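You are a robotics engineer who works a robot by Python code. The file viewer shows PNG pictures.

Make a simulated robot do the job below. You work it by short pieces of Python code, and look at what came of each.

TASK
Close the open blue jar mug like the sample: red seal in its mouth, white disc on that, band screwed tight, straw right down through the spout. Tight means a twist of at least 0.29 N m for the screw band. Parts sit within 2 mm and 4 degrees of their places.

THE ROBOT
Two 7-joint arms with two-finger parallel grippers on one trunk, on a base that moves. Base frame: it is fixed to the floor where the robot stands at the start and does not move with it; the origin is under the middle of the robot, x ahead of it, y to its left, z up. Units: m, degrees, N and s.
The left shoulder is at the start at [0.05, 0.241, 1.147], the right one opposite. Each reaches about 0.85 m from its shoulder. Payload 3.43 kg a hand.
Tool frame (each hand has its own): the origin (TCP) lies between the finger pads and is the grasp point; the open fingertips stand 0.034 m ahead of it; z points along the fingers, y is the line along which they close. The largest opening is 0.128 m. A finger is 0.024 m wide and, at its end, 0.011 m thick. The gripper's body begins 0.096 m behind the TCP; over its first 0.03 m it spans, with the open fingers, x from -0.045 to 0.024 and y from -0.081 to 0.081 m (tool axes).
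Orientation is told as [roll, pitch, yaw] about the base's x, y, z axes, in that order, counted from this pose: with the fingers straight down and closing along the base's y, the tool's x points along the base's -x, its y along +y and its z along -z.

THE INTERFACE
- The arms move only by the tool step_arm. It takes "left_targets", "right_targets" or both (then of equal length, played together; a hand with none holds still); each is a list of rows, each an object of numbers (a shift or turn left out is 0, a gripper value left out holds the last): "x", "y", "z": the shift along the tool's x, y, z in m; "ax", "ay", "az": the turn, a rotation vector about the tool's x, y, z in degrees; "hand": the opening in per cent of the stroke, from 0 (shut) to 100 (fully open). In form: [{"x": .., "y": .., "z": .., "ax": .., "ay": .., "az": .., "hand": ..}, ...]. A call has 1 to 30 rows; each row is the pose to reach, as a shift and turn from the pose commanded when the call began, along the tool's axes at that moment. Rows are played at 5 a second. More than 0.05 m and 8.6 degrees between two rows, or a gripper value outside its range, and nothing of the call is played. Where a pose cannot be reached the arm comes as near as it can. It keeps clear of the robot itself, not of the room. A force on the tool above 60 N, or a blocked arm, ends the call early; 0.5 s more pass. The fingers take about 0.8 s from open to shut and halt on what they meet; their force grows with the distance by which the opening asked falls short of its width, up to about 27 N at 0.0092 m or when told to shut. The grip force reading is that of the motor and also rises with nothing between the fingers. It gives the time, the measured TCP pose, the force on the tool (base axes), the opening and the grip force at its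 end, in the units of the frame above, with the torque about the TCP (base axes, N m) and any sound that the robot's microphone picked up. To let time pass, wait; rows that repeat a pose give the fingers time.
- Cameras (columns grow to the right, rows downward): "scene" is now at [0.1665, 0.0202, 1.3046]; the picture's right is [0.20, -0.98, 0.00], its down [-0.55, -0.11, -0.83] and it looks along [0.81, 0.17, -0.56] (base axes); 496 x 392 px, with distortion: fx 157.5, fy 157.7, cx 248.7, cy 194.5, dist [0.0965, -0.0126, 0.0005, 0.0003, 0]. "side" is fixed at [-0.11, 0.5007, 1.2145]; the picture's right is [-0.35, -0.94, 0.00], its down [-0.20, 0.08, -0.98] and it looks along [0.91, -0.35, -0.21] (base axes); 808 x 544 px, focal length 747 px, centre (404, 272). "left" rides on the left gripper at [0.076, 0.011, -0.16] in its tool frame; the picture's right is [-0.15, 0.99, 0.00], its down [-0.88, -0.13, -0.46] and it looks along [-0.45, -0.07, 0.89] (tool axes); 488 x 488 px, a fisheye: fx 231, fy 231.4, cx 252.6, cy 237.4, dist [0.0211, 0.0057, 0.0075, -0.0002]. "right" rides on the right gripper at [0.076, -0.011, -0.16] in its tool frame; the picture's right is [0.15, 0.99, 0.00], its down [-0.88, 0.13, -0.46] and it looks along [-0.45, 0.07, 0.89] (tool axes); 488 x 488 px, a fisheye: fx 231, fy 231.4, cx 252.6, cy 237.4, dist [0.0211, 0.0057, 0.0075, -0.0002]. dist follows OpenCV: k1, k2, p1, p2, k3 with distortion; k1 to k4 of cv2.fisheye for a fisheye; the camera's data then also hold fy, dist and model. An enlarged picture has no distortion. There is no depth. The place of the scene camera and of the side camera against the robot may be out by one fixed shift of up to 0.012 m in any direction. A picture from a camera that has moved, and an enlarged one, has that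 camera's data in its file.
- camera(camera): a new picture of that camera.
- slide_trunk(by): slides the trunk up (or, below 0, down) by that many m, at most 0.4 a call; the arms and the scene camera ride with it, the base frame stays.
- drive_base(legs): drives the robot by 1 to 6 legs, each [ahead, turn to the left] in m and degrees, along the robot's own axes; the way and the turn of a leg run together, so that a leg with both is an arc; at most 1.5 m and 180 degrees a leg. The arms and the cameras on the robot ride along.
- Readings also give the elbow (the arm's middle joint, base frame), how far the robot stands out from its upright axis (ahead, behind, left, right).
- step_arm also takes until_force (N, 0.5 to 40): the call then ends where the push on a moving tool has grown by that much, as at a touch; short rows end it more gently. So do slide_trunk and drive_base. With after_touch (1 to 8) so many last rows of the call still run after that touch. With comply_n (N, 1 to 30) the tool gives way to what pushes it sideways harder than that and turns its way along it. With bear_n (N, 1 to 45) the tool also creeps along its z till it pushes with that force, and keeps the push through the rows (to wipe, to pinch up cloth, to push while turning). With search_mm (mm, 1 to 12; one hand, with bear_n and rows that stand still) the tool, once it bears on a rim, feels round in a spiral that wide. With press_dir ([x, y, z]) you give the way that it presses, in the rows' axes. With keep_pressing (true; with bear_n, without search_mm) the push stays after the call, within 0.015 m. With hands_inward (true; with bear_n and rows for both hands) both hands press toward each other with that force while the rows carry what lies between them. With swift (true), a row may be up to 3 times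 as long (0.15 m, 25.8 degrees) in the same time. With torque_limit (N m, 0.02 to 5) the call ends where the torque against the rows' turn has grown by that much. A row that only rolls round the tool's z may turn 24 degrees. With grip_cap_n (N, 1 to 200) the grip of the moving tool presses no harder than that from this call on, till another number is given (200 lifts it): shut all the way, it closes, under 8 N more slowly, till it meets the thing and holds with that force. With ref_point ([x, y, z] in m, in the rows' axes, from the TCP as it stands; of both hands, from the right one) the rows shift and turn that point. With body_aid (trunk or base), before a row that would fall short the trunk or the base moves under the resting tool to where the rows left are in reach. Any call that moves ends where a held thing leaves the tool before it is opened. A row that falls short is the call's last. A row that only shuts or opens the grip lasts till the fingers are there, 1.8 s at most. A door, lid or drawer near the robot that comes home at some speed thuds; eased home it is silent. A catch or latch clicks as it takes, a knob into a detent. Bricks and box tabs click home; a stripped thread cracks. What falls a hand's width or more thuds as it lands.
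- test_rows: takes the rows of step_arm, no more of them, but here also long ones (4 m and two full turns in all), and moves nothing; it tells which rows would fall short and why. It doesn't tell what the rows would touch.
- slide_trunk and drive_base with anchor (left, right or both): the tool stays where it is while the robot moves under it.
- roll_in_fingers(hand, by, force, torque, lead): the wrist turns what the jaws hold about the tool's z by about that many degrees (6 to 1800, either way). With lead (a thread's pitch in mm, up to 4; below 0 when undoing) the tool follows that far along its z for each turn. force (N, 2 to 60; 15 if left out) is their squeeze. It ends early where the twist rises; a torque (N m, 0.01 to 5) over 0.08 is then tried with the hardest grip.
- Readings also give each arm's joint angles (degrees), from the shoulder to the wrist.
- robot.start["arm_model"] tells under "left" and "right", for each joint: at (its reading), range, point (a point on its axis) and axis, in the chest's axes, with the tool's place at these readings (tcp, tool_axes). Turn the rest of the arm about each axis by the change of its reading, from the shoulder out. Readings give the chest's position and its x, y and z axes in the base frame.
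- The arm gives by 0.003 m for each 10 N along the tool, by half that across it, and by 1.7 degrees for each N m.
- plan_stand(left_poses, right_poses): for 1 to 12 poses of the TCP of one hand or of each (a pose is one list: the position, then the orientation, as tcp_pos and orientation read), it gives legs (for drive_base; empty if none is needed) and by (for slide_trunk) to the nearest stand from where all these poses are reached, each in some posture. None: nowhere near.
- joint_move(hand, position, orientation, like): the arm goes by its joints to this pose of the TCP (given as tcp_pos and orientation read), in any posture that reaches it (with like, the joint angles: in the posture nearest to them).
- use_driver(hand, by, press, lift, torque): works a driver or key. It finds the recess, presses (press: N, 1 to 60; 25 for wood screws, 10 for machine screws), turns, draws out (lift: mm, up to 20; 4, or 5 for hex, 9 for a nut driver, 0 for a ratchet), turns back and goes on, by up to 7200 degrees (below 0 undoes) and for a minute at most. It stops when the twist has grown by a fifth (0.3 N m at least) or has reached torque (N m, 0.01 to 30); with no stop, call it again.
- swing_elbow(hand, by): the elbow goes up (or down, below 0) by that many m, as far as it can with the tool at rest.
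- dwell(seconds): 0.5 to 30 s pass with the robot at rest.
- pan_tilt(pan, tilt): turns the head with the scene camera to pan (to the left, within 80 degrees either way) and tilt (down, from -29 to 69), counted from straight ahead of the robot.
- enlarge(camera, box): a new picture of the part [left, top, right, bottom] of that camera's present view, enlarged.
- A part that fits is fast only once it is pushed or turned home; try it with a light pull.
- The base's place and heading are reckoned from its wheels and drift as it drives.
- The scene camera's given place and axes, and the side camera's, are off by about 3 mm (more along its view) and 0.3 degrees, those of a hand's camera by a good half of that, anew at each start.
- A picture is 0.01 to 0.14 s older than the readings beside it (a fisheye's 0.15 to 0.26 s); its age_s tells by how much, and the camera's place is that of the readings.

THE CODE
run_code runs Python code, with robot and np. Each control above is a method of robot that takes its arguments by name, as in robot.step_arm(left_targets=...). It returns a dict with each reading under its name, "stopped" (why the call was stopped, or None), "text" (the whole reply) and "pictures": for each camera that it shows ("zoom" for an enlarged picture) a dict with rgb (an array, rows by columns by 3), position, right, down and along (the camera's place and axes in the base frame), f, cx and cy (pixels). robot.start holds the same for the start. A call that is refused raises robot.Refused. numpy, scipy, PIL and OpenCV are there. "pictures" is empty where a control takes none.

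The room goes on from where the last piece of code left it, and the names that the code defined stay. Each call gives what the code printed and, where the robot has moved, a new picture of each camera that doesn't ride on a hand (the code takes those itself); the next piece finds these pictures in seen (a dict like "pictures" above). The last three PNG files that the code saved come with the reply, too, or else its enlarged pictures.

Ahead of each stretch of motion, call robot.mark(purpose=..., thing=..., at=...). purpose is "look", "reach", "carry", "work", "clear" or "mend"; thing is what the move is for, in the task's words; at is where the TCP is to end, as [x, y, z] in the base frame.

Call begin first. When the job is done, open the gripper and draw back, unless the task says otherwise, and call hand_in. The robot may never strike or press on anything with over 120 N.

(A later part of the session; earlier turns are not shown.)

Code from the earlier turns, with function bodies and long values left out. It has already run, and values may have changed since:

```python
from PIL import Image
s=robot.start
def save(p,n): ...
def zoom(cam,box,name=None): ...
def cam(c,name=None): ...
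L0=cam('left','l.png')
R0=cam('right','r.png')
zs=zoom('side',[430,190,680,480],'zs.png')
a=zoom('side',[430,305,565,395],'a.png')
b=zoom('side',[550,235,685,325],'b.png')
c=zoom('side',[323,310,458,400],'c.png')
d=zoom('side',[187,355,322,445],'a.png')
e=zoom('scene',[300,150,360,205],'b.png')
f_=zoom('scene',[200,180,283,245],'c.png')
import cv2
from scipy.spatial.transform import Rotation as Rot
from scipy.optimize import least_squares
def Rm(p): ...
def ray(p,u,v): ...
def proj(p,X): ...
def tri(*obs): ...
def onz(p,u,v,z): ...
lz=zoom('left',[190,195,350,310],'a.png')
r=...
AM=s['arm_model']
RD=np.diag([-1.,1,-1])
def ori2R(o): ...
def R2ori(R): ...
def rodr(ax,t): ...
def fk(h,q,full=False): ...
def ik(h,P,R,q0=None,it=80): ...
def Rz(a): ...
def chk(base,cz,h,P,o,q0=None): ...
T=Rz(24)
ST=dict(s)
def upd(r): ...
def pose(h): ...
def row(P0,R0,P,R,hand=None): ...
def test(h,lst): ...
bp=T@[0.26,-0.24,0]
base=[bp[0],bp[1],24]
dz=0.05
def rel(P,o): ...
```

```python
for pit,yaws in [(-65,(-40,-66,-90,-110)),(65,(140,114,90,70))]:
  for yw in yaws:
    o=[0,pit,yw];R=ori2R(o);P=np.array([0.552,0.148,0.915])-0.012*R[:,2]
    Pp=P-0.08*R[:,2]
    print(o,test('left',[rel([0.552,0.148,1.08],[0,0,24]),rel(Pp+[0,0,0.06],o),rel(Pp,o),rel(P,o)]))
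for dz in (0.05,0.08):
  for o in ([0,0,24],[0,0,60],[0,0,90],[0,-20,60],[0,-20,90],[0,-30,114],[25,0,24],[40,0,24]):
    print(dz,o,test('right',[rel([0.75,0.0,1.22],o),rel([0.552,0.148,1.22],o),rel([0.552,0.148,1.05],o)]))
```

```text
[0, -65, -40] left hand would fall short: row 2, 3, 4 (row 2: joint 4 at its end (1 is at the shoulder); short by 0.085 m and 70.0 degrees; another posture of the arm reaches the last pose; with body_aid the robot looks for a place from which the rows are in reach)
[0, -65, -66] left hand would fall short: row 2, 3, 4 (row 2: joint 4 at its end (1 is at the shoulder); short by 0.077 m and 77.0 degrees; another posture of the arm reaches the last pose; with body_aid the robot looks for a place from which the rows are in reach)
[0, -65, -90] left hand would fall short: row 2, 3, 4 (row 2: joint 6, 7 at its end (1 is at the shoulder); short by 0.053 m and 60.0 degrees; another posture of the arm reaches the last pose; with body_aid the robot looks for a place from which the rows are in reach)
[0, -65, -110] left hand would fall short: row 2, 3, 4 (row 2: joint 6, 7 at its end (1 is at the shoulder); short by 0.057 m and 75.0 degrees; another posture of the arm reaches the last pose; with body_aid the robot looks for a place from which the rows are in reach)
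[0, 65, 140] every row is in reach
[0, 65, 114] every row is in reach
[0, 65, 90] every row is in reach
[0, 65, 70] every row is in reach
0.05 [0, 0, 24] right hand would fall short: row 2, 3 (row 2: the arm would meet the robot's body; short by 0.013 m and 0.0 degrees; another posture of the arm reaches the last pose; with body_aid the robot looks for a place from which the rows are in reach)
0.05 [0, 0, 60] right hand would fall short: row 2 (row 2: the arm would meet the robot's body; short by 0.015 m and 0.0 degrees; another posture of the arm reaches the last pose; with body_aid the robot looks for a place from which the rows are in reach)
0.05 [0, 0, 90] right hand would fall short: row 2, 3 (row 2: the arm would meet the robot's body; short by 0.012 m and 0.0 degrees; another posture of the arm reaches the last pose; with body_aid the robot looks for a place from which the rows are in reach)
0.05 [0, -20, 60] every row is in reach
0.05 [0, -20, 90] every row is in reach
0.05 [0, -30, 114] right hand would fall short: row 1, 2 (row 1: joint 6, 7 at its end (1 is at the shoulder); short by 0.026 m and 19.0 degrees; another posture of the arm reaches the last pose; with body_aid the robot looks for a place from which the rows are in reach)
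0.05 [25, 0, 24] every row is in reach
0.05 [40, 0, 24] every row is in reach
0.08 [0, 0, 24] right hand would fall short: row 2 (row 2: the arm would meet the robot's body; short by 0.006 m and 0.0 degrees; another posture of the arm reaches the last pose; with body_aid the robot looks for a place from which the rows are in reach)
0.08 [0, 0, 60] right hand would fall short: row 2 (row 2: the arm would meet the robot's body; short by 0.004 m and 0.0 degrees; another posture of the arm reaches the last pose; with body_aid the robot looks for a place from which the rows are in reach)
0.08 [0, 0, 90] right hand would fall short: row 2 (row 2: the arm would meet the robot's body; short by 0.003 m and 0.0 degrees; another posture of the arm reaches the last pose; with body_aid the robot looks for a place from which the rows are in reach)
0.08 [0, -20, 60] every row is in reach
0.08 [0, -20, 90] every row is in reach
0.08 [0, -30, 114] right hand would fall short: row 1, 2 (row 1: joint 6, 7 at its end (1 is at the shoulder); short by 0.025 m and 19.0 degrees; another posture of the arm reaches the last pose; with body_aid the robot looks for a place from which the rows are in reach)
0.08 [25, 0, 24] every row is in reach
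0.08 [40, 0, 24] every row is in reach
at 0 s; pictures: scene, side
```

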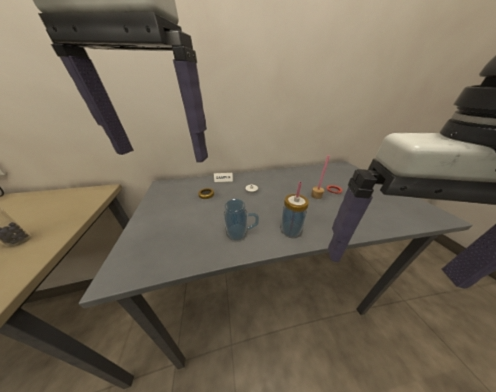

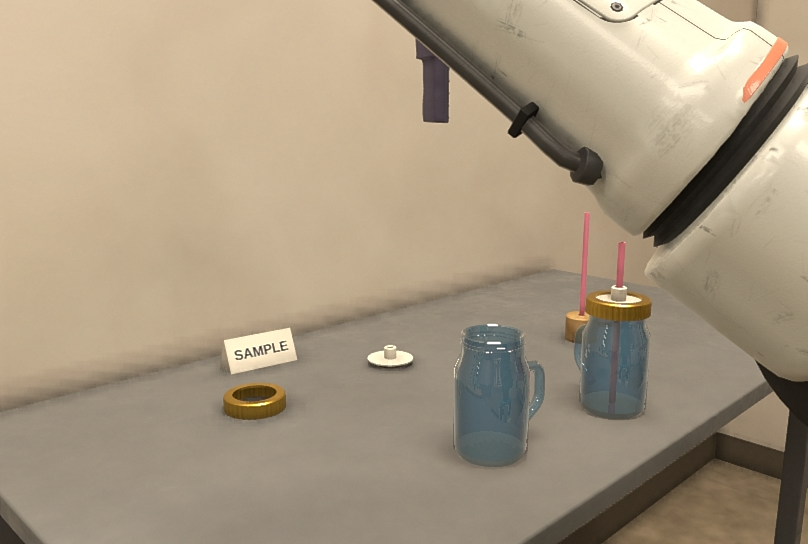

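```python
side_bot=zoom('side',[425,385,560,475]); side_sb=zoom('side',[550,335,685,425])
OLD=dict(a=a,b=b,c=c,d=d,e=e,f=f_,zs=zs,lz=lz)
def arcs(legs,st=(-0.0009,-0.0005,0.0)):
    x,y,th=st;th=np.radians(th)
    for sl,t in legs:
        t=np.radians(t);ch=sl*np.sinc(t/2/np.pi)
        x+=ch*np.cos(th+t/2);y+=ch*np.sin(th+t/2);th+=t
    return np.array([x,y,np.degrees(th)])
bp=T@[0.26,-0.235,0]
mk=lambda p:[[0.05,p[0]],[p[1],0.0],[0.08,24-p[0]]]
sol=least_squares(lambda p:(arcs(mk(p))-[bp[0],bp[1],24])[:2],[-24,0.22]).x
legs=[[float(x) for x in l] for l in mk(sol)];print(legs,arcs(legs))
end=bp+T@[0.3393,-0.1528,1.182]
robot.mark(purpose='reach',thing='red seal',at=[float(x) for x in end])
r=upd(robot.slide_trunk(by=0.07));print(r['stopped'])
r=upd(robot.drive_base(legs=legs));print(r['text'])
```

```text
[[0.05, -25.00508004002641], [0.22950803739047368, 0.0], [0.08, 49.005080040026414]] [ 0.3331 -0.1089 24.    ]
None
clock: 7.2
left_tcp_pos: [0.6091, 0.2283, 1.3044]
left_orientation: [0.0, 0.1, 22.1]
left_ft_force: [0.6, 0.7, -0.3]
left_wrist_torque: [-0.01, 0.01, 0.03]
left_grip_width: 0.1279
left_finger_force: 0.0
left_joint angles: [137.3, 38.8, -95.2, 87.3, -52.3, 115.1, -124.5]
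left_elbow: [0.3783, 0.3621, 1.4008]
right_tcp_pos: [0.7008, -0.1254, 1.1832]
right_orientation: [0.1, 0.0, 22.0]
right_ft_force: [0.2, -1.2, 0.1]
right_wrist_torque: [0.04, 0.01, 0.0]
right_grip_width: 0.1282
right_finger_force: 0.0
right_joint angles: [103.1, 38.0, -64.2, 114.4, -64.5, 115.2, -95.3]
right_elbow: [0.7595, -0.3869, 1.2812]
trunk travel left (down, up): [-0.388, 0.013]
robot x, y, heading: [0.327, -0.1136, 22.2]
stands out: [0.435, 0.28, 0.485, 0.486]
chest position: [0.3282, -0.1112, 1.2173]
chest axes: [[0.9263, 0.3767, 0.0], [-0.3767, 0.9263, 0.0001], [0.0, -0.0001, 1.0]]
head pan, tilt: [11.8, 33.9]
at 7 s; pictures: scene, side, 057_zoom.png, 058_zoom.png
```

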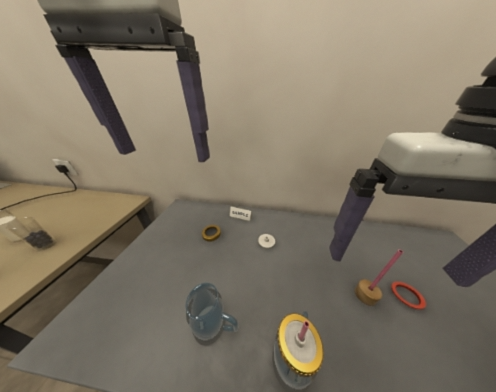

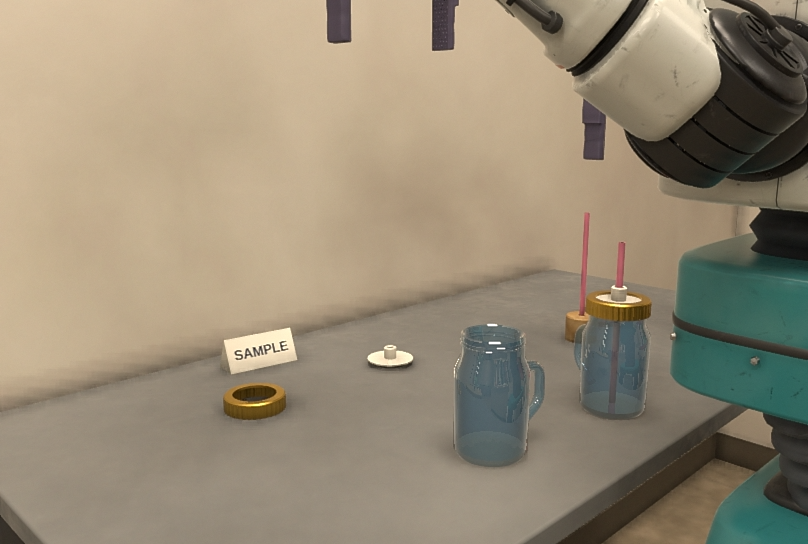

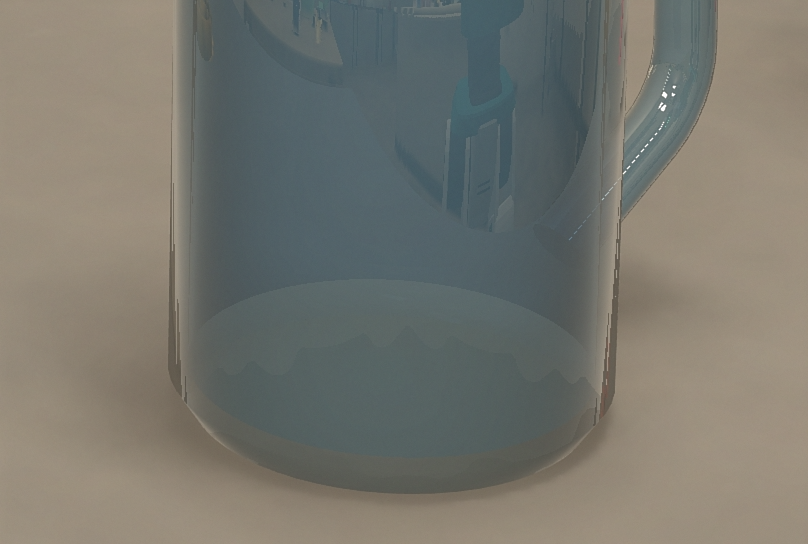

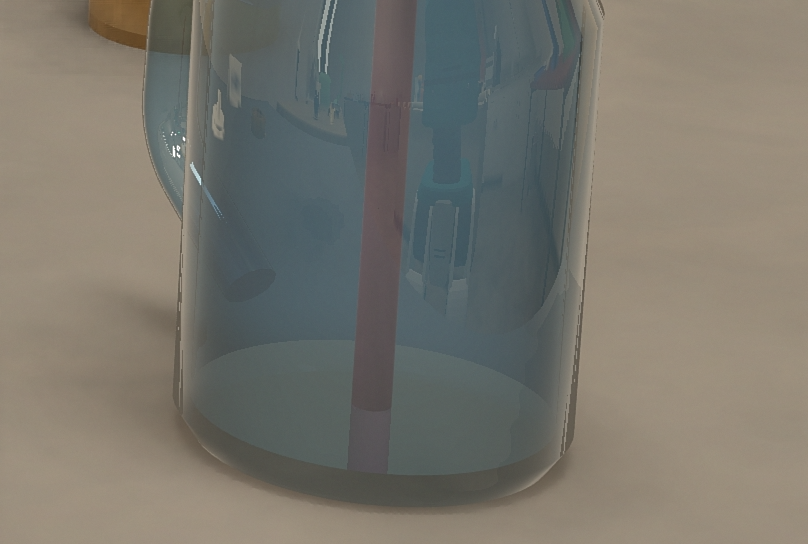

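```python
S1=cam('scene');D1=cam('side');print({k:v for k,v in D1.items() if k!='rgb'});print({k:v for k,v in S1.items() if k!='rgb'})
L1=cam('left');R1=cam('right')
Image.fromarray(np.hstack([L1['rgb'],R1['rgb']])).save('a.png')
def zat(c,X,half,name=None):
    p=cam(c);u,v=proj(p,X)[0];H,W=p['rgb'].shape[:2];hv=half*H/W
    return zoom(c,[max(0,u-half),max(0,v-hv),min(W,u+half),min(H,v+hv)],name)
def up(p,name,k=2,box=None):
    im=Image.fromarray(p['rgb'] if isinstance(p,dict) else p)
    if box: im=im.crop(box)
    im.resize((im.width*k,im.height*k),Image.BICUBIC).save(name)
se=zoom('scene',[352,245,436,315]);up(se,'b.png')
mu=zoom('scene',[170,278,254,344]);up(mu,'c.png')
```

```text
{'position': array([-0.1099,  0.5007,  1.2145]), 'right': array([-0.3546, -0.935 ,  0.    ]), 'down': array([-0.2   ,  0.0759, -0.9769]), 'along': array([ 0.9134, -0.3464, -0.2139]), 'f': 747.3, 'cx': 404.0, 'cy': 272.0, 'age_s': 0.06}
{'position': array([ 0.4756, -0.0297,  1.3747]), 'right': array([ 0.5582, -0.8297,  0.    ]), 'down': array([-0.4622, -0.3109, -0.8305]), 'along': array([ 0.689 ,  0.4636, -0.557 ]), 'f': 157.5, 'cx': 248.7, 'cy': 194.5, 'fy': 157.7, 'dist': array([ 0.0965, -0.0126,  0.0005,  0.0003,  0.    ]), 'model': 'radial', 'age_s': 0.03}
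at 7 s; pictures: a.png, b.png, c.png
```

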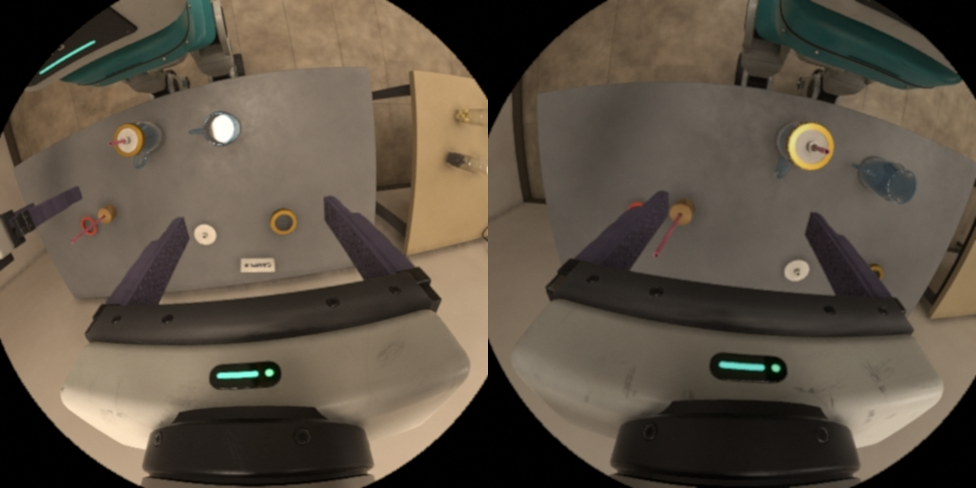

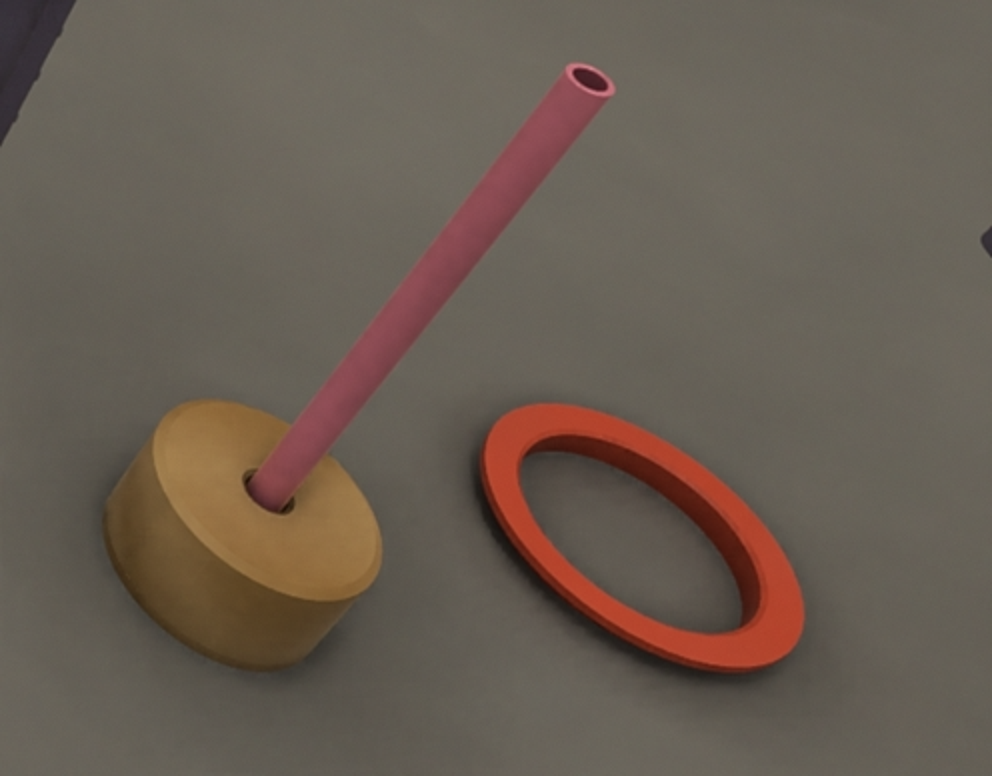

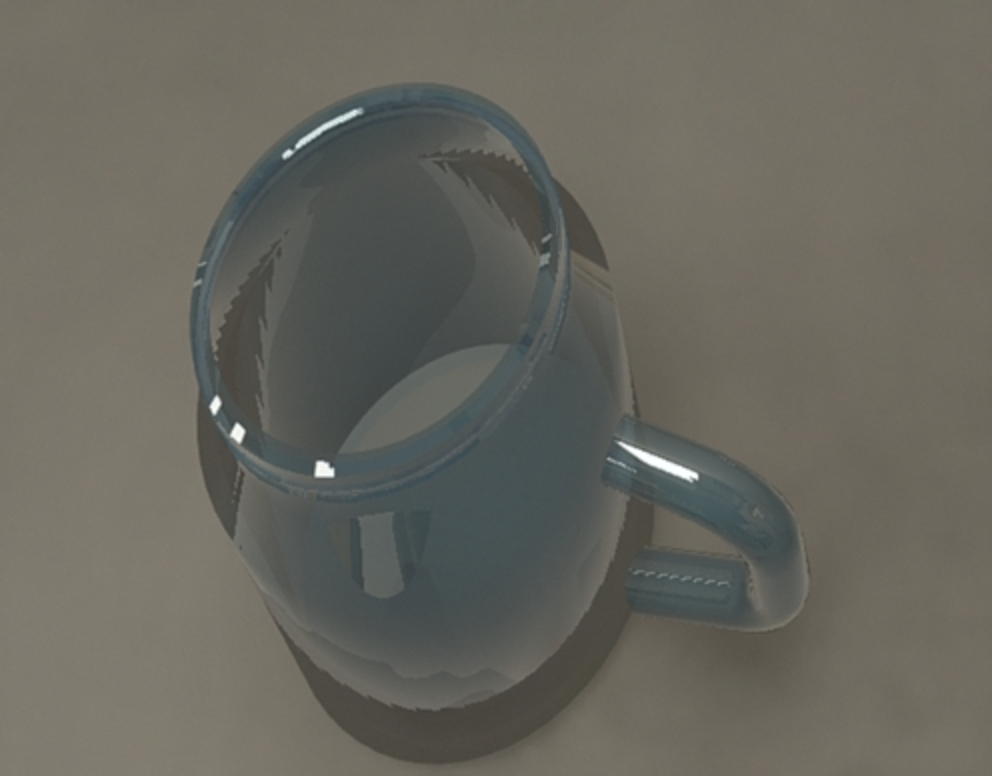

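```python
G=dict(straw=[0.866,-0.175,1.06],sstraw=[0.607,-0.048,1.062],spout=[0.865,0.151,0.877],mouth=[0.552,0.148,0.987])
Z={}
rows_=[]
for c_,half in(('left',41),('right',41),('scene',42)):
    ims=[]
    for n,X in G.items():
        p=zat(c_,X,half);Z[c_,n]=p
        im=np.zeros((488,496,3),np.uint8);im[:p['rgb'].shape[0],:p['rgb'].shape[1]]=p['rgb'];ims.append(im)
    Image.fromarray(np.vstack([np.hstack(ims[:2]),np.hstack(ims[2:])])).save(c_+'.png')
```

```text
at 7 s; pictures: left.png, right.png, scene.png
```

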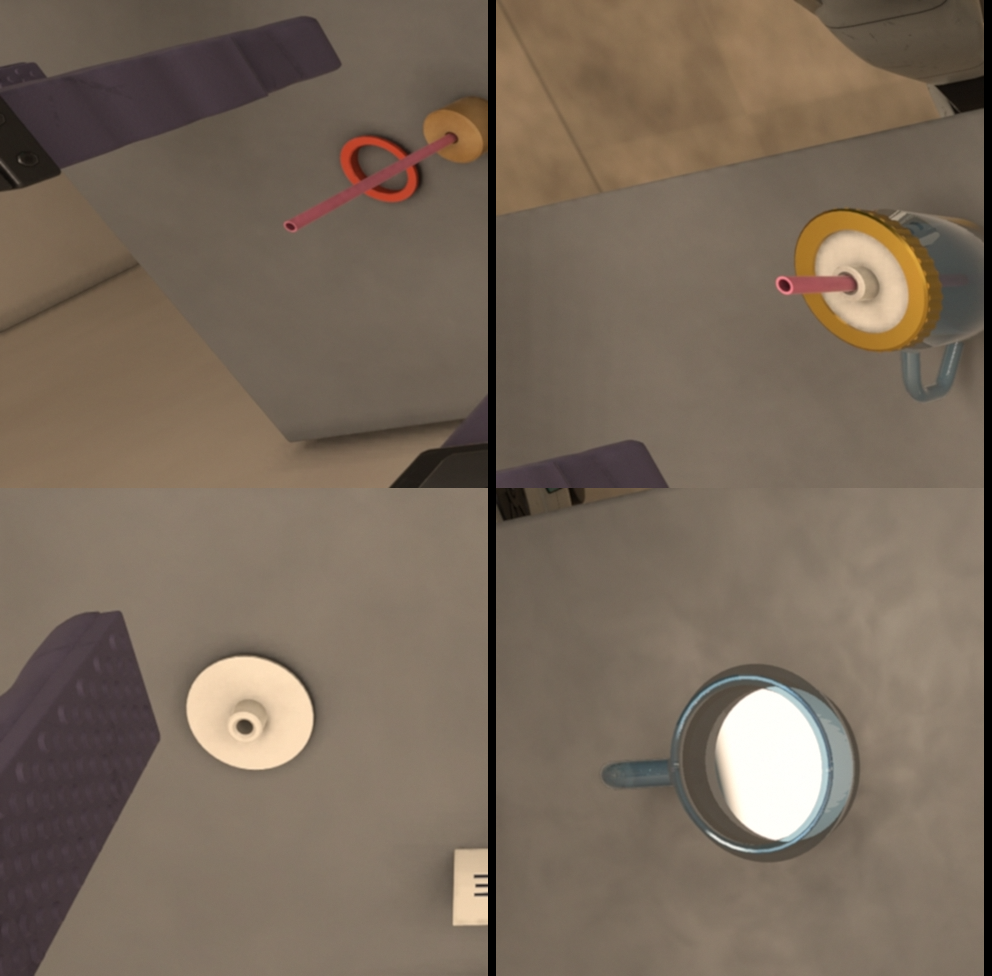

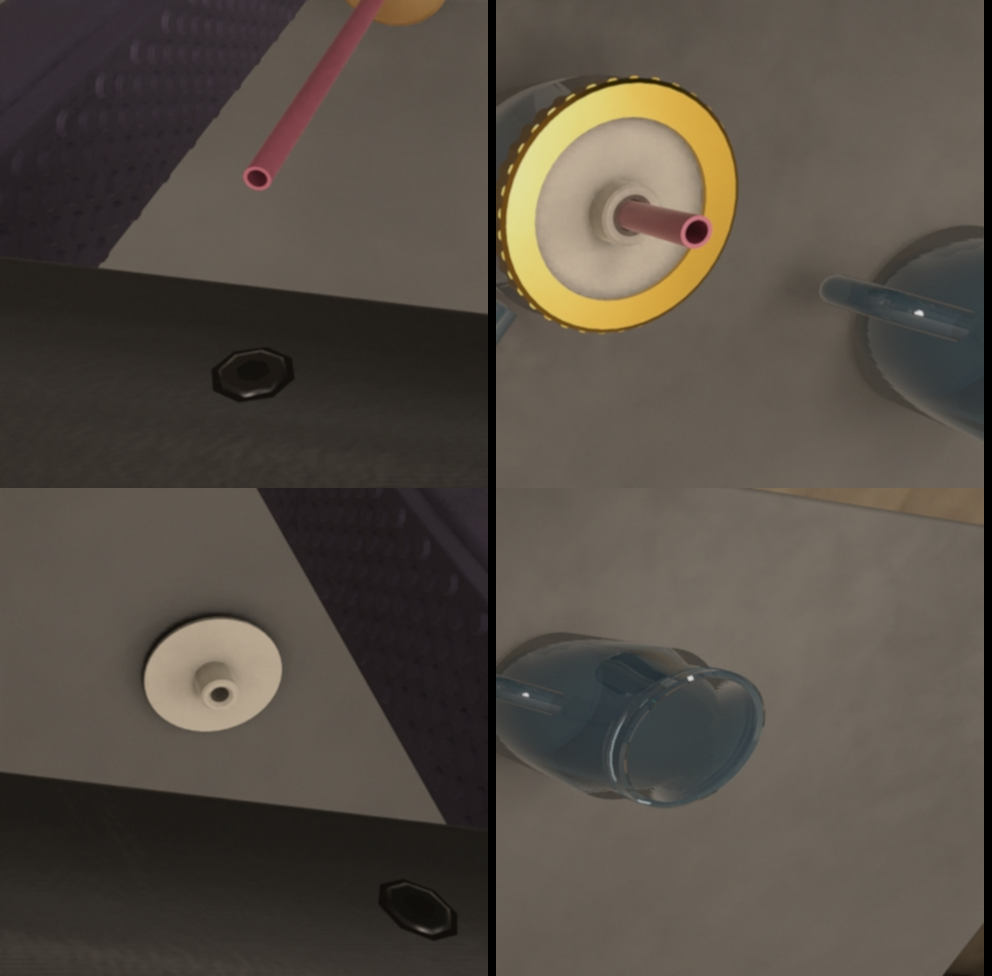

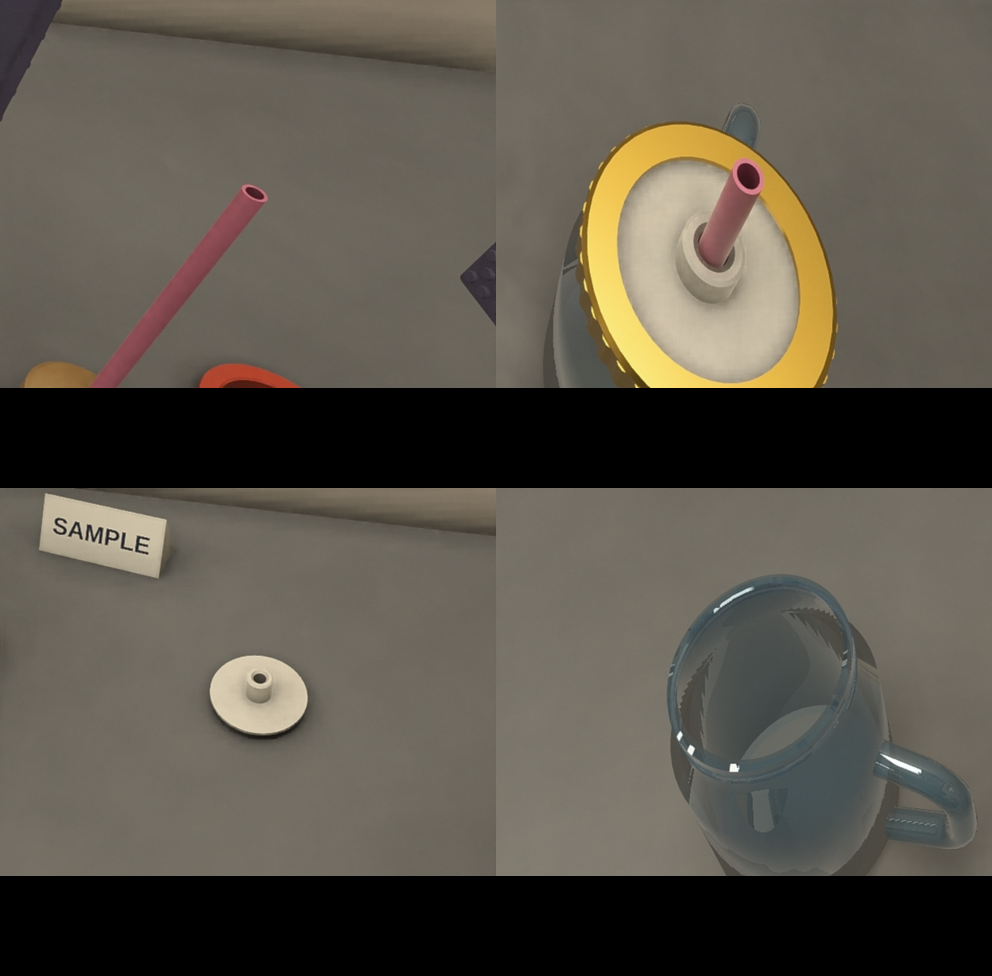

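```python
PX={('left','straw'):(290.5,227),('left','sstraw'):(784.5-496,285.5),('left','spout'):(244.5,727.5-488),('left','mouth'):(750-496,764-488),
('right','straw'):(257.5,178),('right','sstraw'):(696-496,231.5),('right','spout'):(220.5,695-488),('right','mouth'):(691-496,738-488),
('scene','straw'):(254.5,193.5),('scene','sstraw'):(748-496,177.5),('scene','spout'):(259.5,677.5-488),('scene','mouth'):(761-496,673-488)}
for n in G:
    o=[(Z[c_,n],*PX[c_,n]) for c_ in('left','right','scene')]
    X,er=tri(*o[:2]);oo,dd=ray(*o[2]);print(n,X,er,'scene off',(X-oo)-dd*((X-oo)@dd), tri(*o))
for c_ in('left','right','scene'):
    print([ (Z[c_,n]['position'],Z[c_,n]['along']) for n in G][:2])
for h in('left','right'):
    P,R=pose(h);p=Z[h,'straw'];print(R.T@(p['position']-P),R.T@p['along'])
r=robot.camera(camera='left');print(r['text'],list(r.keys()))
for h in('left','right'):
    P,R=fk(h,ST[h+'_joint angles']);C=np.array(ST['chest axes']).T;print(C@P+ST['chest position'],R2ori(C@R),pose(h)[0])
```

```text
straw [ 0.8632 -0.1852  1.0467] [0.0027 0.0027] scene off [-0.0095 -0.0086 -0.0079] (array([ 0.8601, -0.179 ,  1.0563]), array([0.0011, 0.0083, 0.0085]))
sstraw [ 0.6042 -0.0554  1.0557] [0.0038 0.0038] scene off [-0.0093 -0.009  -0.0036] (array([ 0.6066, -0.0517,  1.0612]), array([0.0008, 0.0085, 0.0079]))
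spout [0.8624 0.1442 0.8709] [0.0024 0.0024] scene off [-0.0092 -0.0061 -0.0096] (array([0.8615, 0.1445, 0.8806]), array([0.0017, 0.0077, 0.0086]))
mouth [0.5493 0.1422 0.9808] [0.0036 0.0036] scene off [-0.0099 -0.0064 -0.0051] (array([0.5525, 0.1428, 0.9875]), array([0.0013, 0.0081, 0.0074]))
[(array([0.5352, 0.2098, 1.4659]), array([ 0.4438,  0.1084, -0.8896])), (array([0.5352, 0.2098, 1.4659]), array([ 0.4438,  0.1084, -0.8896]))]
[(array([ 0.6346, -0.1646,  1.3438]), array([ 0.3924,  0.2342, -0.8895])), (array([ 0.6346, -0.1646,  1.3438]), array([ 0.3924,  0.2342, -0.8895]))]
[(array([ 0.4756, -0.0297,  1.3747]), array([ 0.689 ,  0.4636, -0.557 ])), (array([ 0.4756, -0.0297,  1.3747]), array([ 0.689 ,  0.4636, -0.557 ]))]
[ 0.0757  0.0107 -0.1614] [-0.4535 -0.0665  0.8888]
[ 0.0761 -0.0113 -0.1606] [-0.4516  0.0686  0.8896]
taken ['stopped', 'text', 'taken', 'pictures']
[0.6085 0.2289 1.305 ] [ 0.0169  0.0502 22.1984] [0.6091 0.2283 1.3044]
[ 0.7006 -0.1247  1.1835] [ 0.0644 -0.0274 22.041 ] [ 0.7008 -0.1254  1.1832]
at 7 s; pictures: none, as the robot has not moved
```

```python
def tipP(h,sy,sx=0,z=0.034,w=None,P=None,R=None):
    if P is None: P,R=pose(h)
    if w is None: w=ST[h+'_grip_width']
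    return P+R@np.array([sx*0.012,sy*w/2,z])
def mont(ps,name,nc=2):
    H=max(p['rgb'].shape[0] for p in ps);W=max(p['rgb'].shape[1] for p in ps);H=500 if H<=500 else H;W=500 if W<=500 else W
    nr=(len(ps)+nc-1)//nc;im=np.zeros((H*nr,W*nc,3),np.uint8)
    for i,p in enumerate(ps):
        x=p['rgb'];im[(i//nc)*H:(i//nc)*H+x.shape[0],(i%nc)*W:(i%nc)*W+x.shape[1]]=x
    Image.fromarray(im).save(name)
FZ={}
for h in('left','right'):
    for sy in(-1,1):
        FZ[h,h,sy]=zat(h,tipP(h,sy,z=0.015),41)
        FZ['scene',h,sy]=zat('scene',tipP(h,sy,z=0.015),42)
mont([FZ[h,h,sy] for h in('left','right') for sy in(-1,1)],'a.png')
mont([FZ['scene',h,sy] for h in('left','right') for sy in(-1,1)],'b.png')
FZ['side','left']=zoom('side',[322,0,457,90]);FZ['side','right']=zoom('side',[530,90,665,180])
mont([FZ['side','left'],FZ['side','right']],'c.png',1)
ST1=dict(ST)
for k,p in FZ.items():
    h=k[1]
    for sy in ([k[2]] if len(k)==3 else (-1,1)):
        print(k,sy,proj(p,[tipP(h,sy,-1),tipP(h,sy,1)]).round(1).tolist())
```

```text
('left', 'left', -1) -1 [[315.3, 260.2], [277.0, 136.1]]
('scene', 'left', -1) -1 [[275.7, 245.6], [236.5, 280.1]]
('left', 'left', 1) 1 [[190.5, 280.8], [189.7, 149.8]]
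('scene', 'left', 1) 1 [[299.2, 247.1], [234.1, 276.9]]
('right', 'right', -1) -1 [[302.4, 280.1], [303.6, 149.3]]
('scene', 'right', -1) -1 [[197.3, 191.4], [279.6, 297.7]]
('right', 'right', 1) 1 [[181.0, 262.2], [220.0, 137.7]]
('scene', 'right', 1) 1 [[223.0, 202.8], [246.9, 284.5]]
('side', 'left') -1 [[708.6, 324.7], [807.9, 317.3]]
('side', 'left') 1 [[140.3, 285.7], [237.7, 276.4]]
('side', 'right') -1 [[719.2, 405.4], [817.0, 410.4]]
('side', 'right') 1 [[403.9, 430.9], [504.8, 436.9]]
at 7 s; pictures: a.png, b.png, c.png
```

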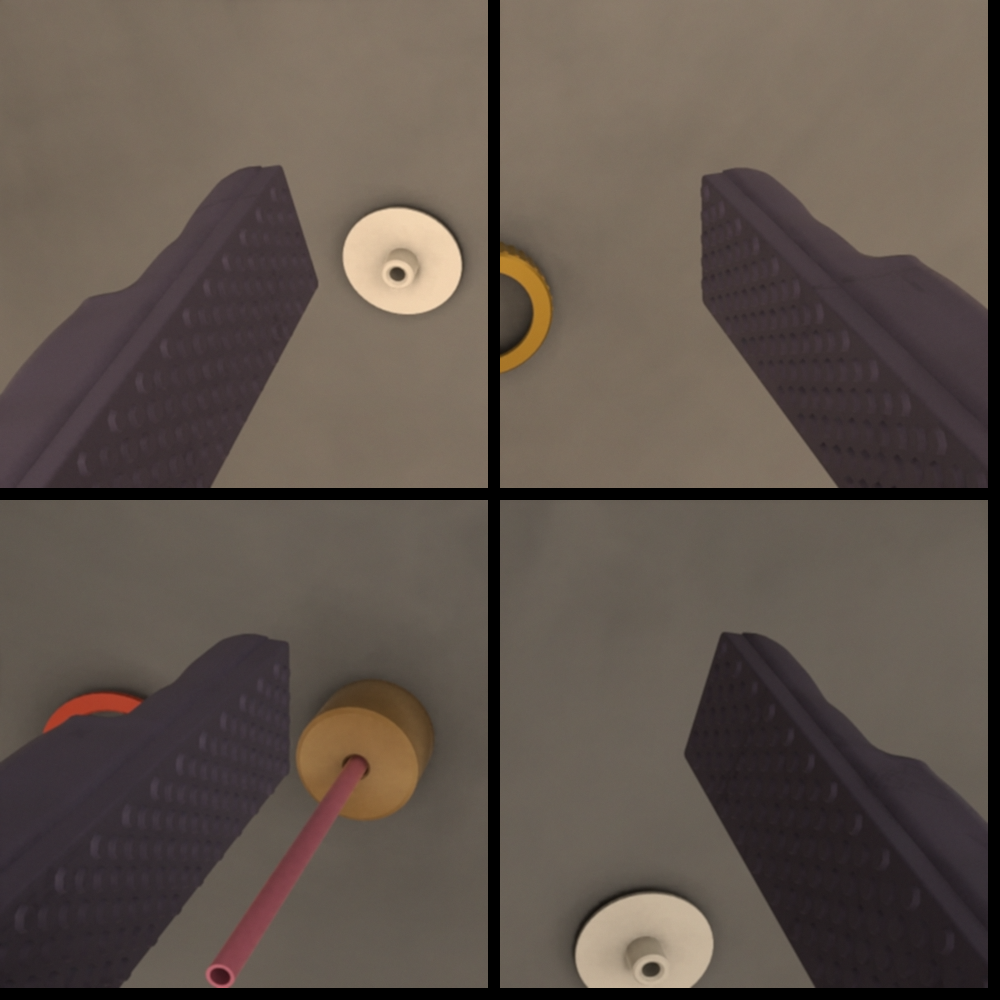

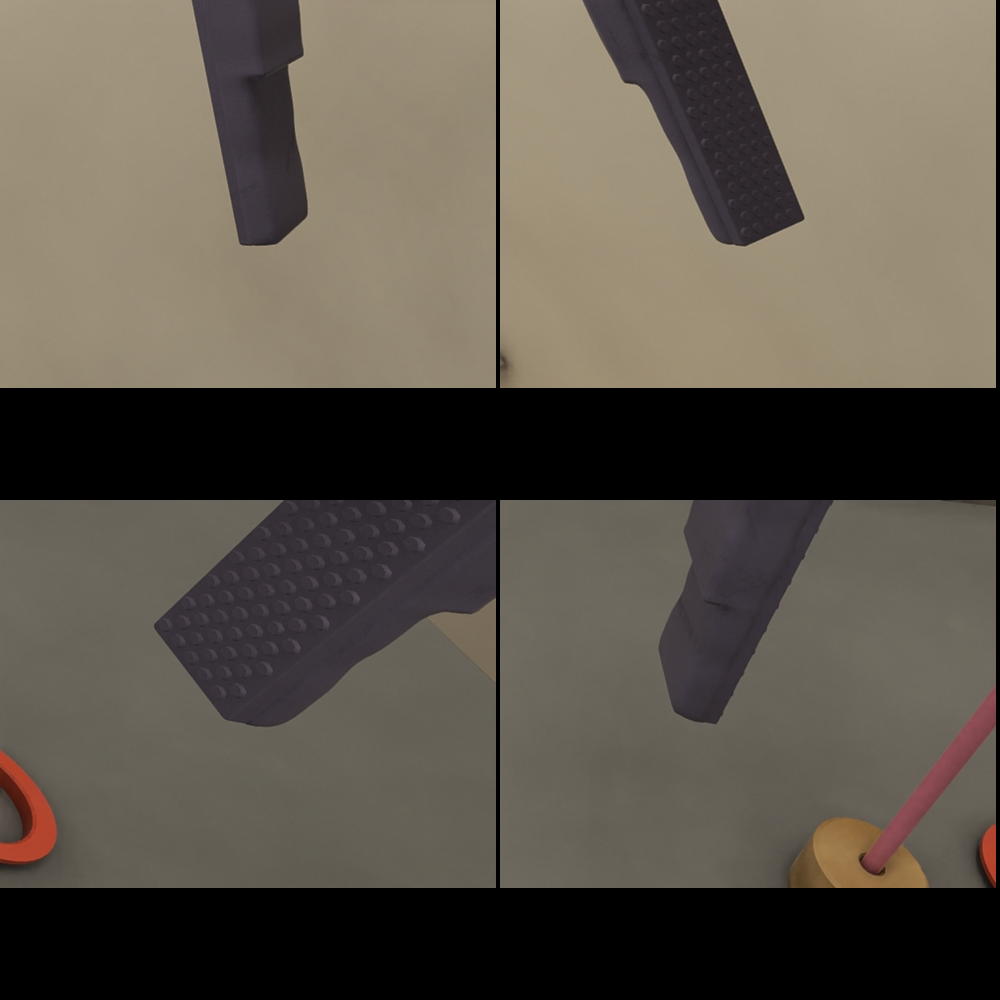

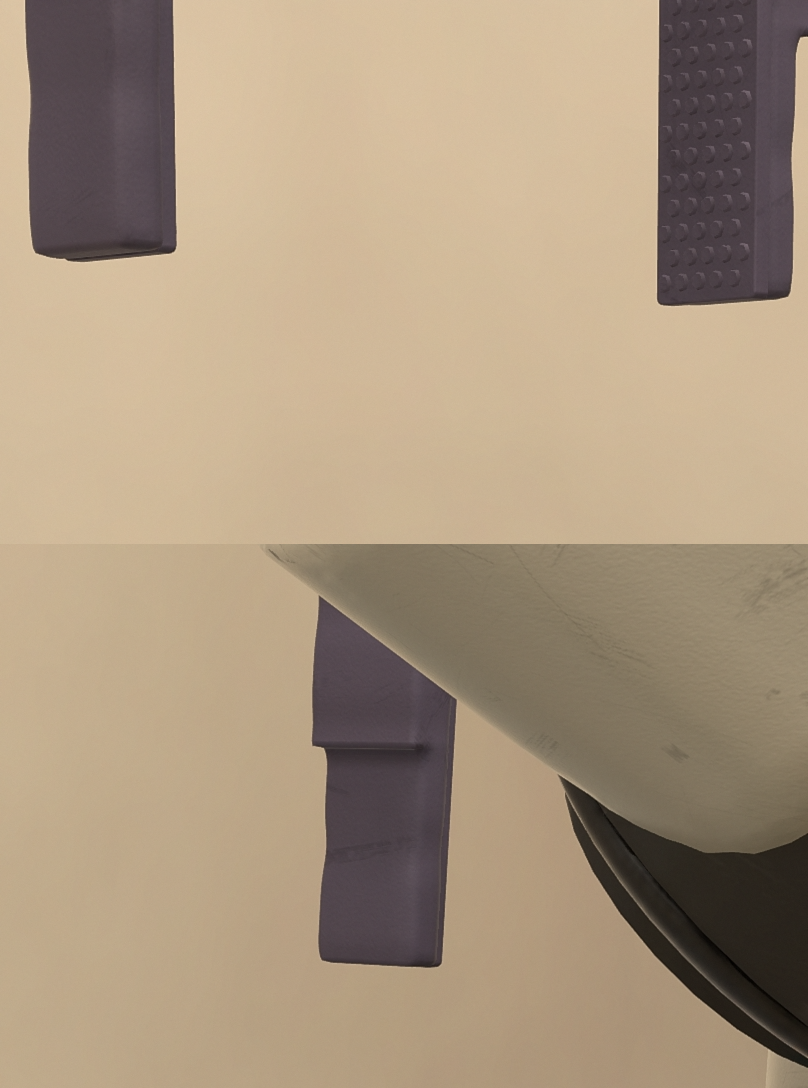

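```python
CN=['left','right','scene','side']
def corr(p,x):
    q=dict(p);M=Rm(p);q['position']=np.array(p['position'])+M.T@x[:3]
    U,_,Vt=np.linalg.svd(M);M2=Rot.from_rotvec(x[3:6]).as_matrix().T@(U@Vt)
    q['right'],q['down'],q['along']=M2;return q
def camtcp(h,p):
    sg=1 if h=='left' else -1
    Mt=np.array([[-0.1463*sg,0.9892,0],[-0.8803,-0.1302*sg,-0.4562],[-0.4513,-0.0667*sg,0.8899]])
    U,_,Vt=np.linalg.svd(Rm(p).T@Mt);R=U@Vt
    return np.array(p['position'])-R@[0.076,0.011*sg,-0.16],R
HP={h:camtcp(h,Z[h,'straw']) for h in('left','right')}
print({h:(HP[h][0],R2ori(HP[h][1])) for h in HP})
def tp(h,sy,sx): return ('tip',h,sy,sx,HP[h],0.128)
OBS=[('left',FZ['left','left',-1],(318.5,285),tp('left',-1,-1)),('left',FZ['left','left',-1],(281,166),tp('left',-1,1)),
('left',FZ['left','left',1],(203,301),tp('left',1,-1)),('left',FZ['left','left',1],(203,176),tp('left',1,1)),
('right',FZ['right','right',-1],(289.5,272),tp('right',-1,-1)),('right',FZ['right','right',-1],(288.5,142),tp('right',-1,1)),
('right',FZ['right','right',1],(184,254),tp('right',1,-1)),('right',FZ['right','right',1],(224,132),tp('right',1,1)),
('scene',FZ['scene','left',-1],(240,244),tp('left',-1,1)),('scene',FZ['scene','left',1],(305,218.5),tp('left',1,-1)),('scene',FZ['scene','left',1],(245.5,246.5),tp('left',1,1)),
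('scene',FZ['scene','right',-1],(154,126),tp('right',-1,-1)),('scene',FZ['scene','right',-1],(226,219),tp('right',-1,1)),('scene',FZ['scene','right',1],(217,223.5),tp('right',1,1)),
('side',FZ['side','left'],(657.5,306),tp('left',-1,-1)),('side',FZ['side','left'],(756,300),tp('left',-1,1)),('side',FZ['side','left'],(177,253),tp('left',1,1)),('side',FZ['side','right'],(441.5,423),tp('right',1,1))]
for (c_,n),uv in PX.items(): OBS.append((c_,Z[c_,n],uv,n))
OBS+=[('side',OLD['zs'],(464,43),'straw'),('side',OLD['b'],(431,47.5),'sstraw'),('side',OLD['c'],(402.5,224),'spout'),('side',OLD['a'],(377.5,175),'mouth'),
('left',Z['left','straw'],(452,138),'hole'),('right',FZ['right','right',-1],(356,267),'hole'),('scene',se,(134.5,245.5),'hole'),('side',OLD['b'],(191,481),'hole')]
PT=dict(G,hole=[0.865,-0.18,0.89])
def BA():
    global CAL,PT
    names=list(PT)
    sig=np.r_[[.002]*3,[.0035]*3,[.002]*3,[.0035]*3,[.008]*3,[.006]*3,[.02]*3,[.006,.02,.006]]
    def res(x):
        out=[x[:24]/sig,x[24:30]/0.0005,[(x[30]-0.012)/0.0005]]
        for c_,p,uv,t in OBS:
            q=corr(p,x[6*CN.index(c_):][:6])
            if isinstance(t,tuple):
                _,h,sy,sx,(P,R),w=t;X=P+R@[sx*x[30],sy*w/2,0.034]
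                if c_!=h: X=X+x[24+3*CN.index(h):][:3]
            else: X=x[31+3*names.index(t):][:3]
            out.append((proj(q,X)[0]-uv)/(4 if t=='mouth' else 2 if isinstance(t,tuple) else 1))
        return np.concatenate(out)
    x0=np.r_[np.zeros(30),0.012,np.ravel([PT[n] for n in names])]
    so=least_squares(res,x0,x_scale=0.001);x=so.x
    CAL={c_:x[6*i:6*i+6] for i,c_ in enumerate(CN)};PT={n:x[31+3*i:34+3*i] for i,n in enumerate(names)}
    sd=np.sqrt(np.diag(np.linalg.inv(so.jac.T@so.jac)))
    for c_ in CN: print(c_,CAL[c_][:3]*1000,np.degrees(CAL[c_][3:]))
    print(x[24:31]);[print(n,PT[n],sd[31+3*i:34+3*i]) for i,n in enumerate(names)];print(so.fun[31:].round(1))
BA()
```

```text
{'left': (array([0.6099, 0.2283, 1.306 ]), array([ 0.014 , -0.0454, 22.0984])), 'right': (array([ 0.7008, -0.1254,  1.1839]), array([ 0.1248, -0.029 , 22.1948]))}
left [-0.6792 -2.3525  0.7865] [ 0.2106 -0.2487  0.2016]
right [0.9542 1.1054 3.9001] [-0.027   0.0255  0.0144]
scene [ 4.8651  8.586  -6.8397] [-0.4706 -0.3129  0.3072]
side [2.2794 3.8347 0.5854] [0.0772 0.5535 0.0662]
[-0.     -0.001  -0.0009  0.0003  0.0004 -0.0001  0.0115]
straw [ 0.854  -0.1819  1.0543] [0.0009 0.0004 0.001 ]
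sstraw [ 0.603  -0.0555  1.0577] [0.0004 0.0003 0.0005]
spout [0.8583 0.1411 0.8749] [0.001  0.0006 0.0011]
mouth [0.5493 0.1408 0.9826] [0.0009 0.0008 0.0009]
hole [ 0.8538 -0.1817  0.8917] [0.001  0.0006 0.0012]
[ 0.7 -0.2  0.9 -0.  -0.4  0.4 -1.   0.   0.1 -0.4  0.6  0.4 -0.3 -0.4 -1.3 -0.6 -1.8 -0.2  0.4  0.2  0.2 -0.4 -0.5 -0.1 -0.4  0.2  0.9  0.4 -0.4
 -0.2 -2.3 -0.8  1.6  0.   1.  -0.7 -0.1 -0.9 -1.3 -0.8  1.2  1.  -0.1 -0.   0.   0.8  0.9  0.4 -0.1 -0.4  0.2  0.5  0.   0.2  0.9 -0.3 -0.1  0.1
 -0.4 -1.1  0.5  0.5 -0.4  0.8  0.6 -0.1  0.6  0.4 -0.3 -0.  -0.2 -0.2 -0.1  0.4 -0.4 -0.1]
at 7 s; pictures: none, as the robot has not moved
```

```python
from scipy.ndimage import map_coordinates,gaussian_filter
def C(c_,p): return corr(p,CAL[c_])
def circ(X,r,n=180,R=np.eye(3)):
    t=np.linspace(0,2*np.pi,n,endpoint=False);return np.array(X)+r*np.c_[np.cos(t),np.sin(t),0*t]@R.T
def cdist(p,X,r,pts,R=np.eye(3)):
    c=proj(p,circ(X,r,720,R));pts=np.array(pts,float);i=((pts[:,None]-c[None])**2).sum(2).argmin(1)
    t=c[(i+1)%720]-c[i-1];t/=np.linalg.norm(t,axis=1)[:,None];dd=pts-c[i];return dd[:,0]*t[:,1]-dd[:,1]*t[:,0]
def fitc(obs,X0,r0,fix=()):
    x0=np.r_[X0,r0];fr=[i for i in range(4) if i not in fix]
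    def f(y):
        x=x0.copy();x[fr]=y;return np.concatenate([cdist(p,x[:3],x[3],pts) for p,pts in obs])
    so=least_squares(f,x0[fr],x_scale=0.001,loss='soft_l1',diff_step=None);x=x0.copy();x[fr]=so.x;return x,np.abs(so.fun).mean()
def edges(p,X,r,w=5,n=90,R=np.eye(3),thr=4):
    im=gaussian_filter(p['rgb'].astype(float),(0.7,0.7,0));c=proj(p,circ(X,r,n,R));t=np.roll(c,-1,0)-np.roll(c,1,0);nn=np.c_[t[:,1],-t[:,0]];nn/=np.linalg.norm(nn,axis=1)[:,None]
    ss=np.arange(-w,w+.01,.25);out=[]
    for a_,n_ in zip(c,nn):
        q=a_+ss[:,None]*n_
        if q.min()<1 or q[:,0].max()>im.shape[1]-2 or q[:,1].max()>im.shape[0]-2: continue
        v=np.array([map_coordinates(im[...,k],[q[:,1],q[:,0]],order=1) for k in range(3)]);g=np.linalg.norm(v[:,4:]-v[:,:-4],axis=0)
        if g.max()>thr: out.append(q[g.argmax()+2])
    return np.array(out)
def over(p,cs,k=1,pts=None):
    im=cv2.resize(np.ascontiguousarray(p['rgb']),None,fx=k,fy=k,interpolation=cv2.INTER_CUBIC)
    for X,r in cs:
        for u,v in (proj(p,circ(X,r,72))+.5)*k-.5: cv2.circle(im,(int(round(u)),int(round(v))),1,(0,255,0),-1)
    if pts is not None:
        for u,v in (proj(p,pts)+.5)*k-.5: cv2.drawMarker(im,(int(round(u)),int(round(v))),(0,255,255),cv2.MARKER_CROSS,10,1)
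    return dict(rgb=im)
sC=C('scene',se);lC=C('left',Z['left','straw'])
print(tri((sC,321,267),(lC,379.5,169)))
so_=np.array([(484,455),(500,420),(545,403),(600,413),(680,452),(750,512),(790,565),(804,615),(785,655),(735,668),(670,655),(590,607),(520,533)])/2
lo_=[(341,158),(348,143),(366,137),(390,143),(417,182),(411,196),(393,201),(368,194),(349,178)]
x,er=fitc([(sC,so_),(lC,lo_)],[0.94,-0.27,0.86],0.033);print('seal',x,er);SEAL=x
si=np.array([(519,470),(535,442),(570,433),(630,448),(700,497),(745,552),(761,598),(745,626),(705,633),(640,610),(570,555),(530,503)])/2
print('seal in',fitc([(sC,si)],x[:3],0.025,fix=(2,)))
xi=fitc([(sC,si)],x[:3],0.025,fix=(2,))[0]
print('seal in bottom',fitc([(sC,np.array([(545,452),(600,462),(660,496),(715,550),(742,603)])/2)],xi[:3]-[0,0,0.008],xi[3],fix=(0,1,3)))
dC=C('side',OLD['c']);sp=PT['spout']
print('disc top',fitc([(dC,[(267,289),(300,261),(350,248),(460,248),(510,262),(539,288),(510,316),(400,333),(300,318)])],sp-[0,0,.016],0.033,fix=(0,)))
print('disc under',fitc([(dC,[(268,300),(538,300),(510,324),(400,341),(300,326)])],sp-[0,0,.018],0.033,fix=(0,)))
print('disc plug',fitc([(dC,[(320,336),(350,344),(400,349),(450,345),(485,336)])],sp-[0,0,.024],0.0245,fix=(0,1,3)))
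bl=C('left',zat('left',[0.76,0.355,0.87],41));bs=C('scene',zat('scene',[0.76,0.355,0.87],42));bd=C('side',OLD['d'])
aC=C('side',OLD['a'])
x,er=fitc([(aC,[(210,176),(240,147),(300,133),(375,129),(450,135),(520,155),(546,180),(520,204),(450,221),(382,224),(300,217),(240,200)])],PT['mouth'],0.029,fix=(0,));print('mouth in',x,er)
print('mug bottom',fitc([(C('side',side_bot),[(260,468),(320,486),(400,493),(470,488),(540,468)])],[.5493,.1408,.85],0.036,fix=(0,1)))
mont([bl,bs,over(sC,[(SEAL[:3],SEAL[3])]),over(lC,[(SEAL[:3],SEAL[3])])],'a.png')
```

```text
(array([ 0.9203, -0.2728,  0.8605]), array([0.0003, 0.0003]))
seal [ 0.9204 -0.2716  0.862   0.0333] 0.5053437789232551
seal in (array([ 0.9204, -0.2715,  0.862 ,  0.0251]), np.float64(0.8872072320183281))
seal in bottom (array([ 0.9204, -0.2715,  0.8522,  0.0251]), np.float64(0.4448758073860545))
disc top (array([0.8583, 0.1412, 0.8588, 0.0329]), np.float64(0.3233620442157927))
disc under (array([0.8583, 0.1411, 0.8567, 0.0328]), np.float64(0.15742327103545284))
disc plug (array([0.8583, 0.1411, 0.8517, 0.0245]), np.float64(0.5282243756769077))
mouth in [0.5493 0.1414 0.983  0.0289] 1.2708084366708696
mug bottom (array([0.5493, 0.1408, 0.8497, 0.0337]), np.float64(1.9765166555731415))
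at 7 s; pictures: a.png
```

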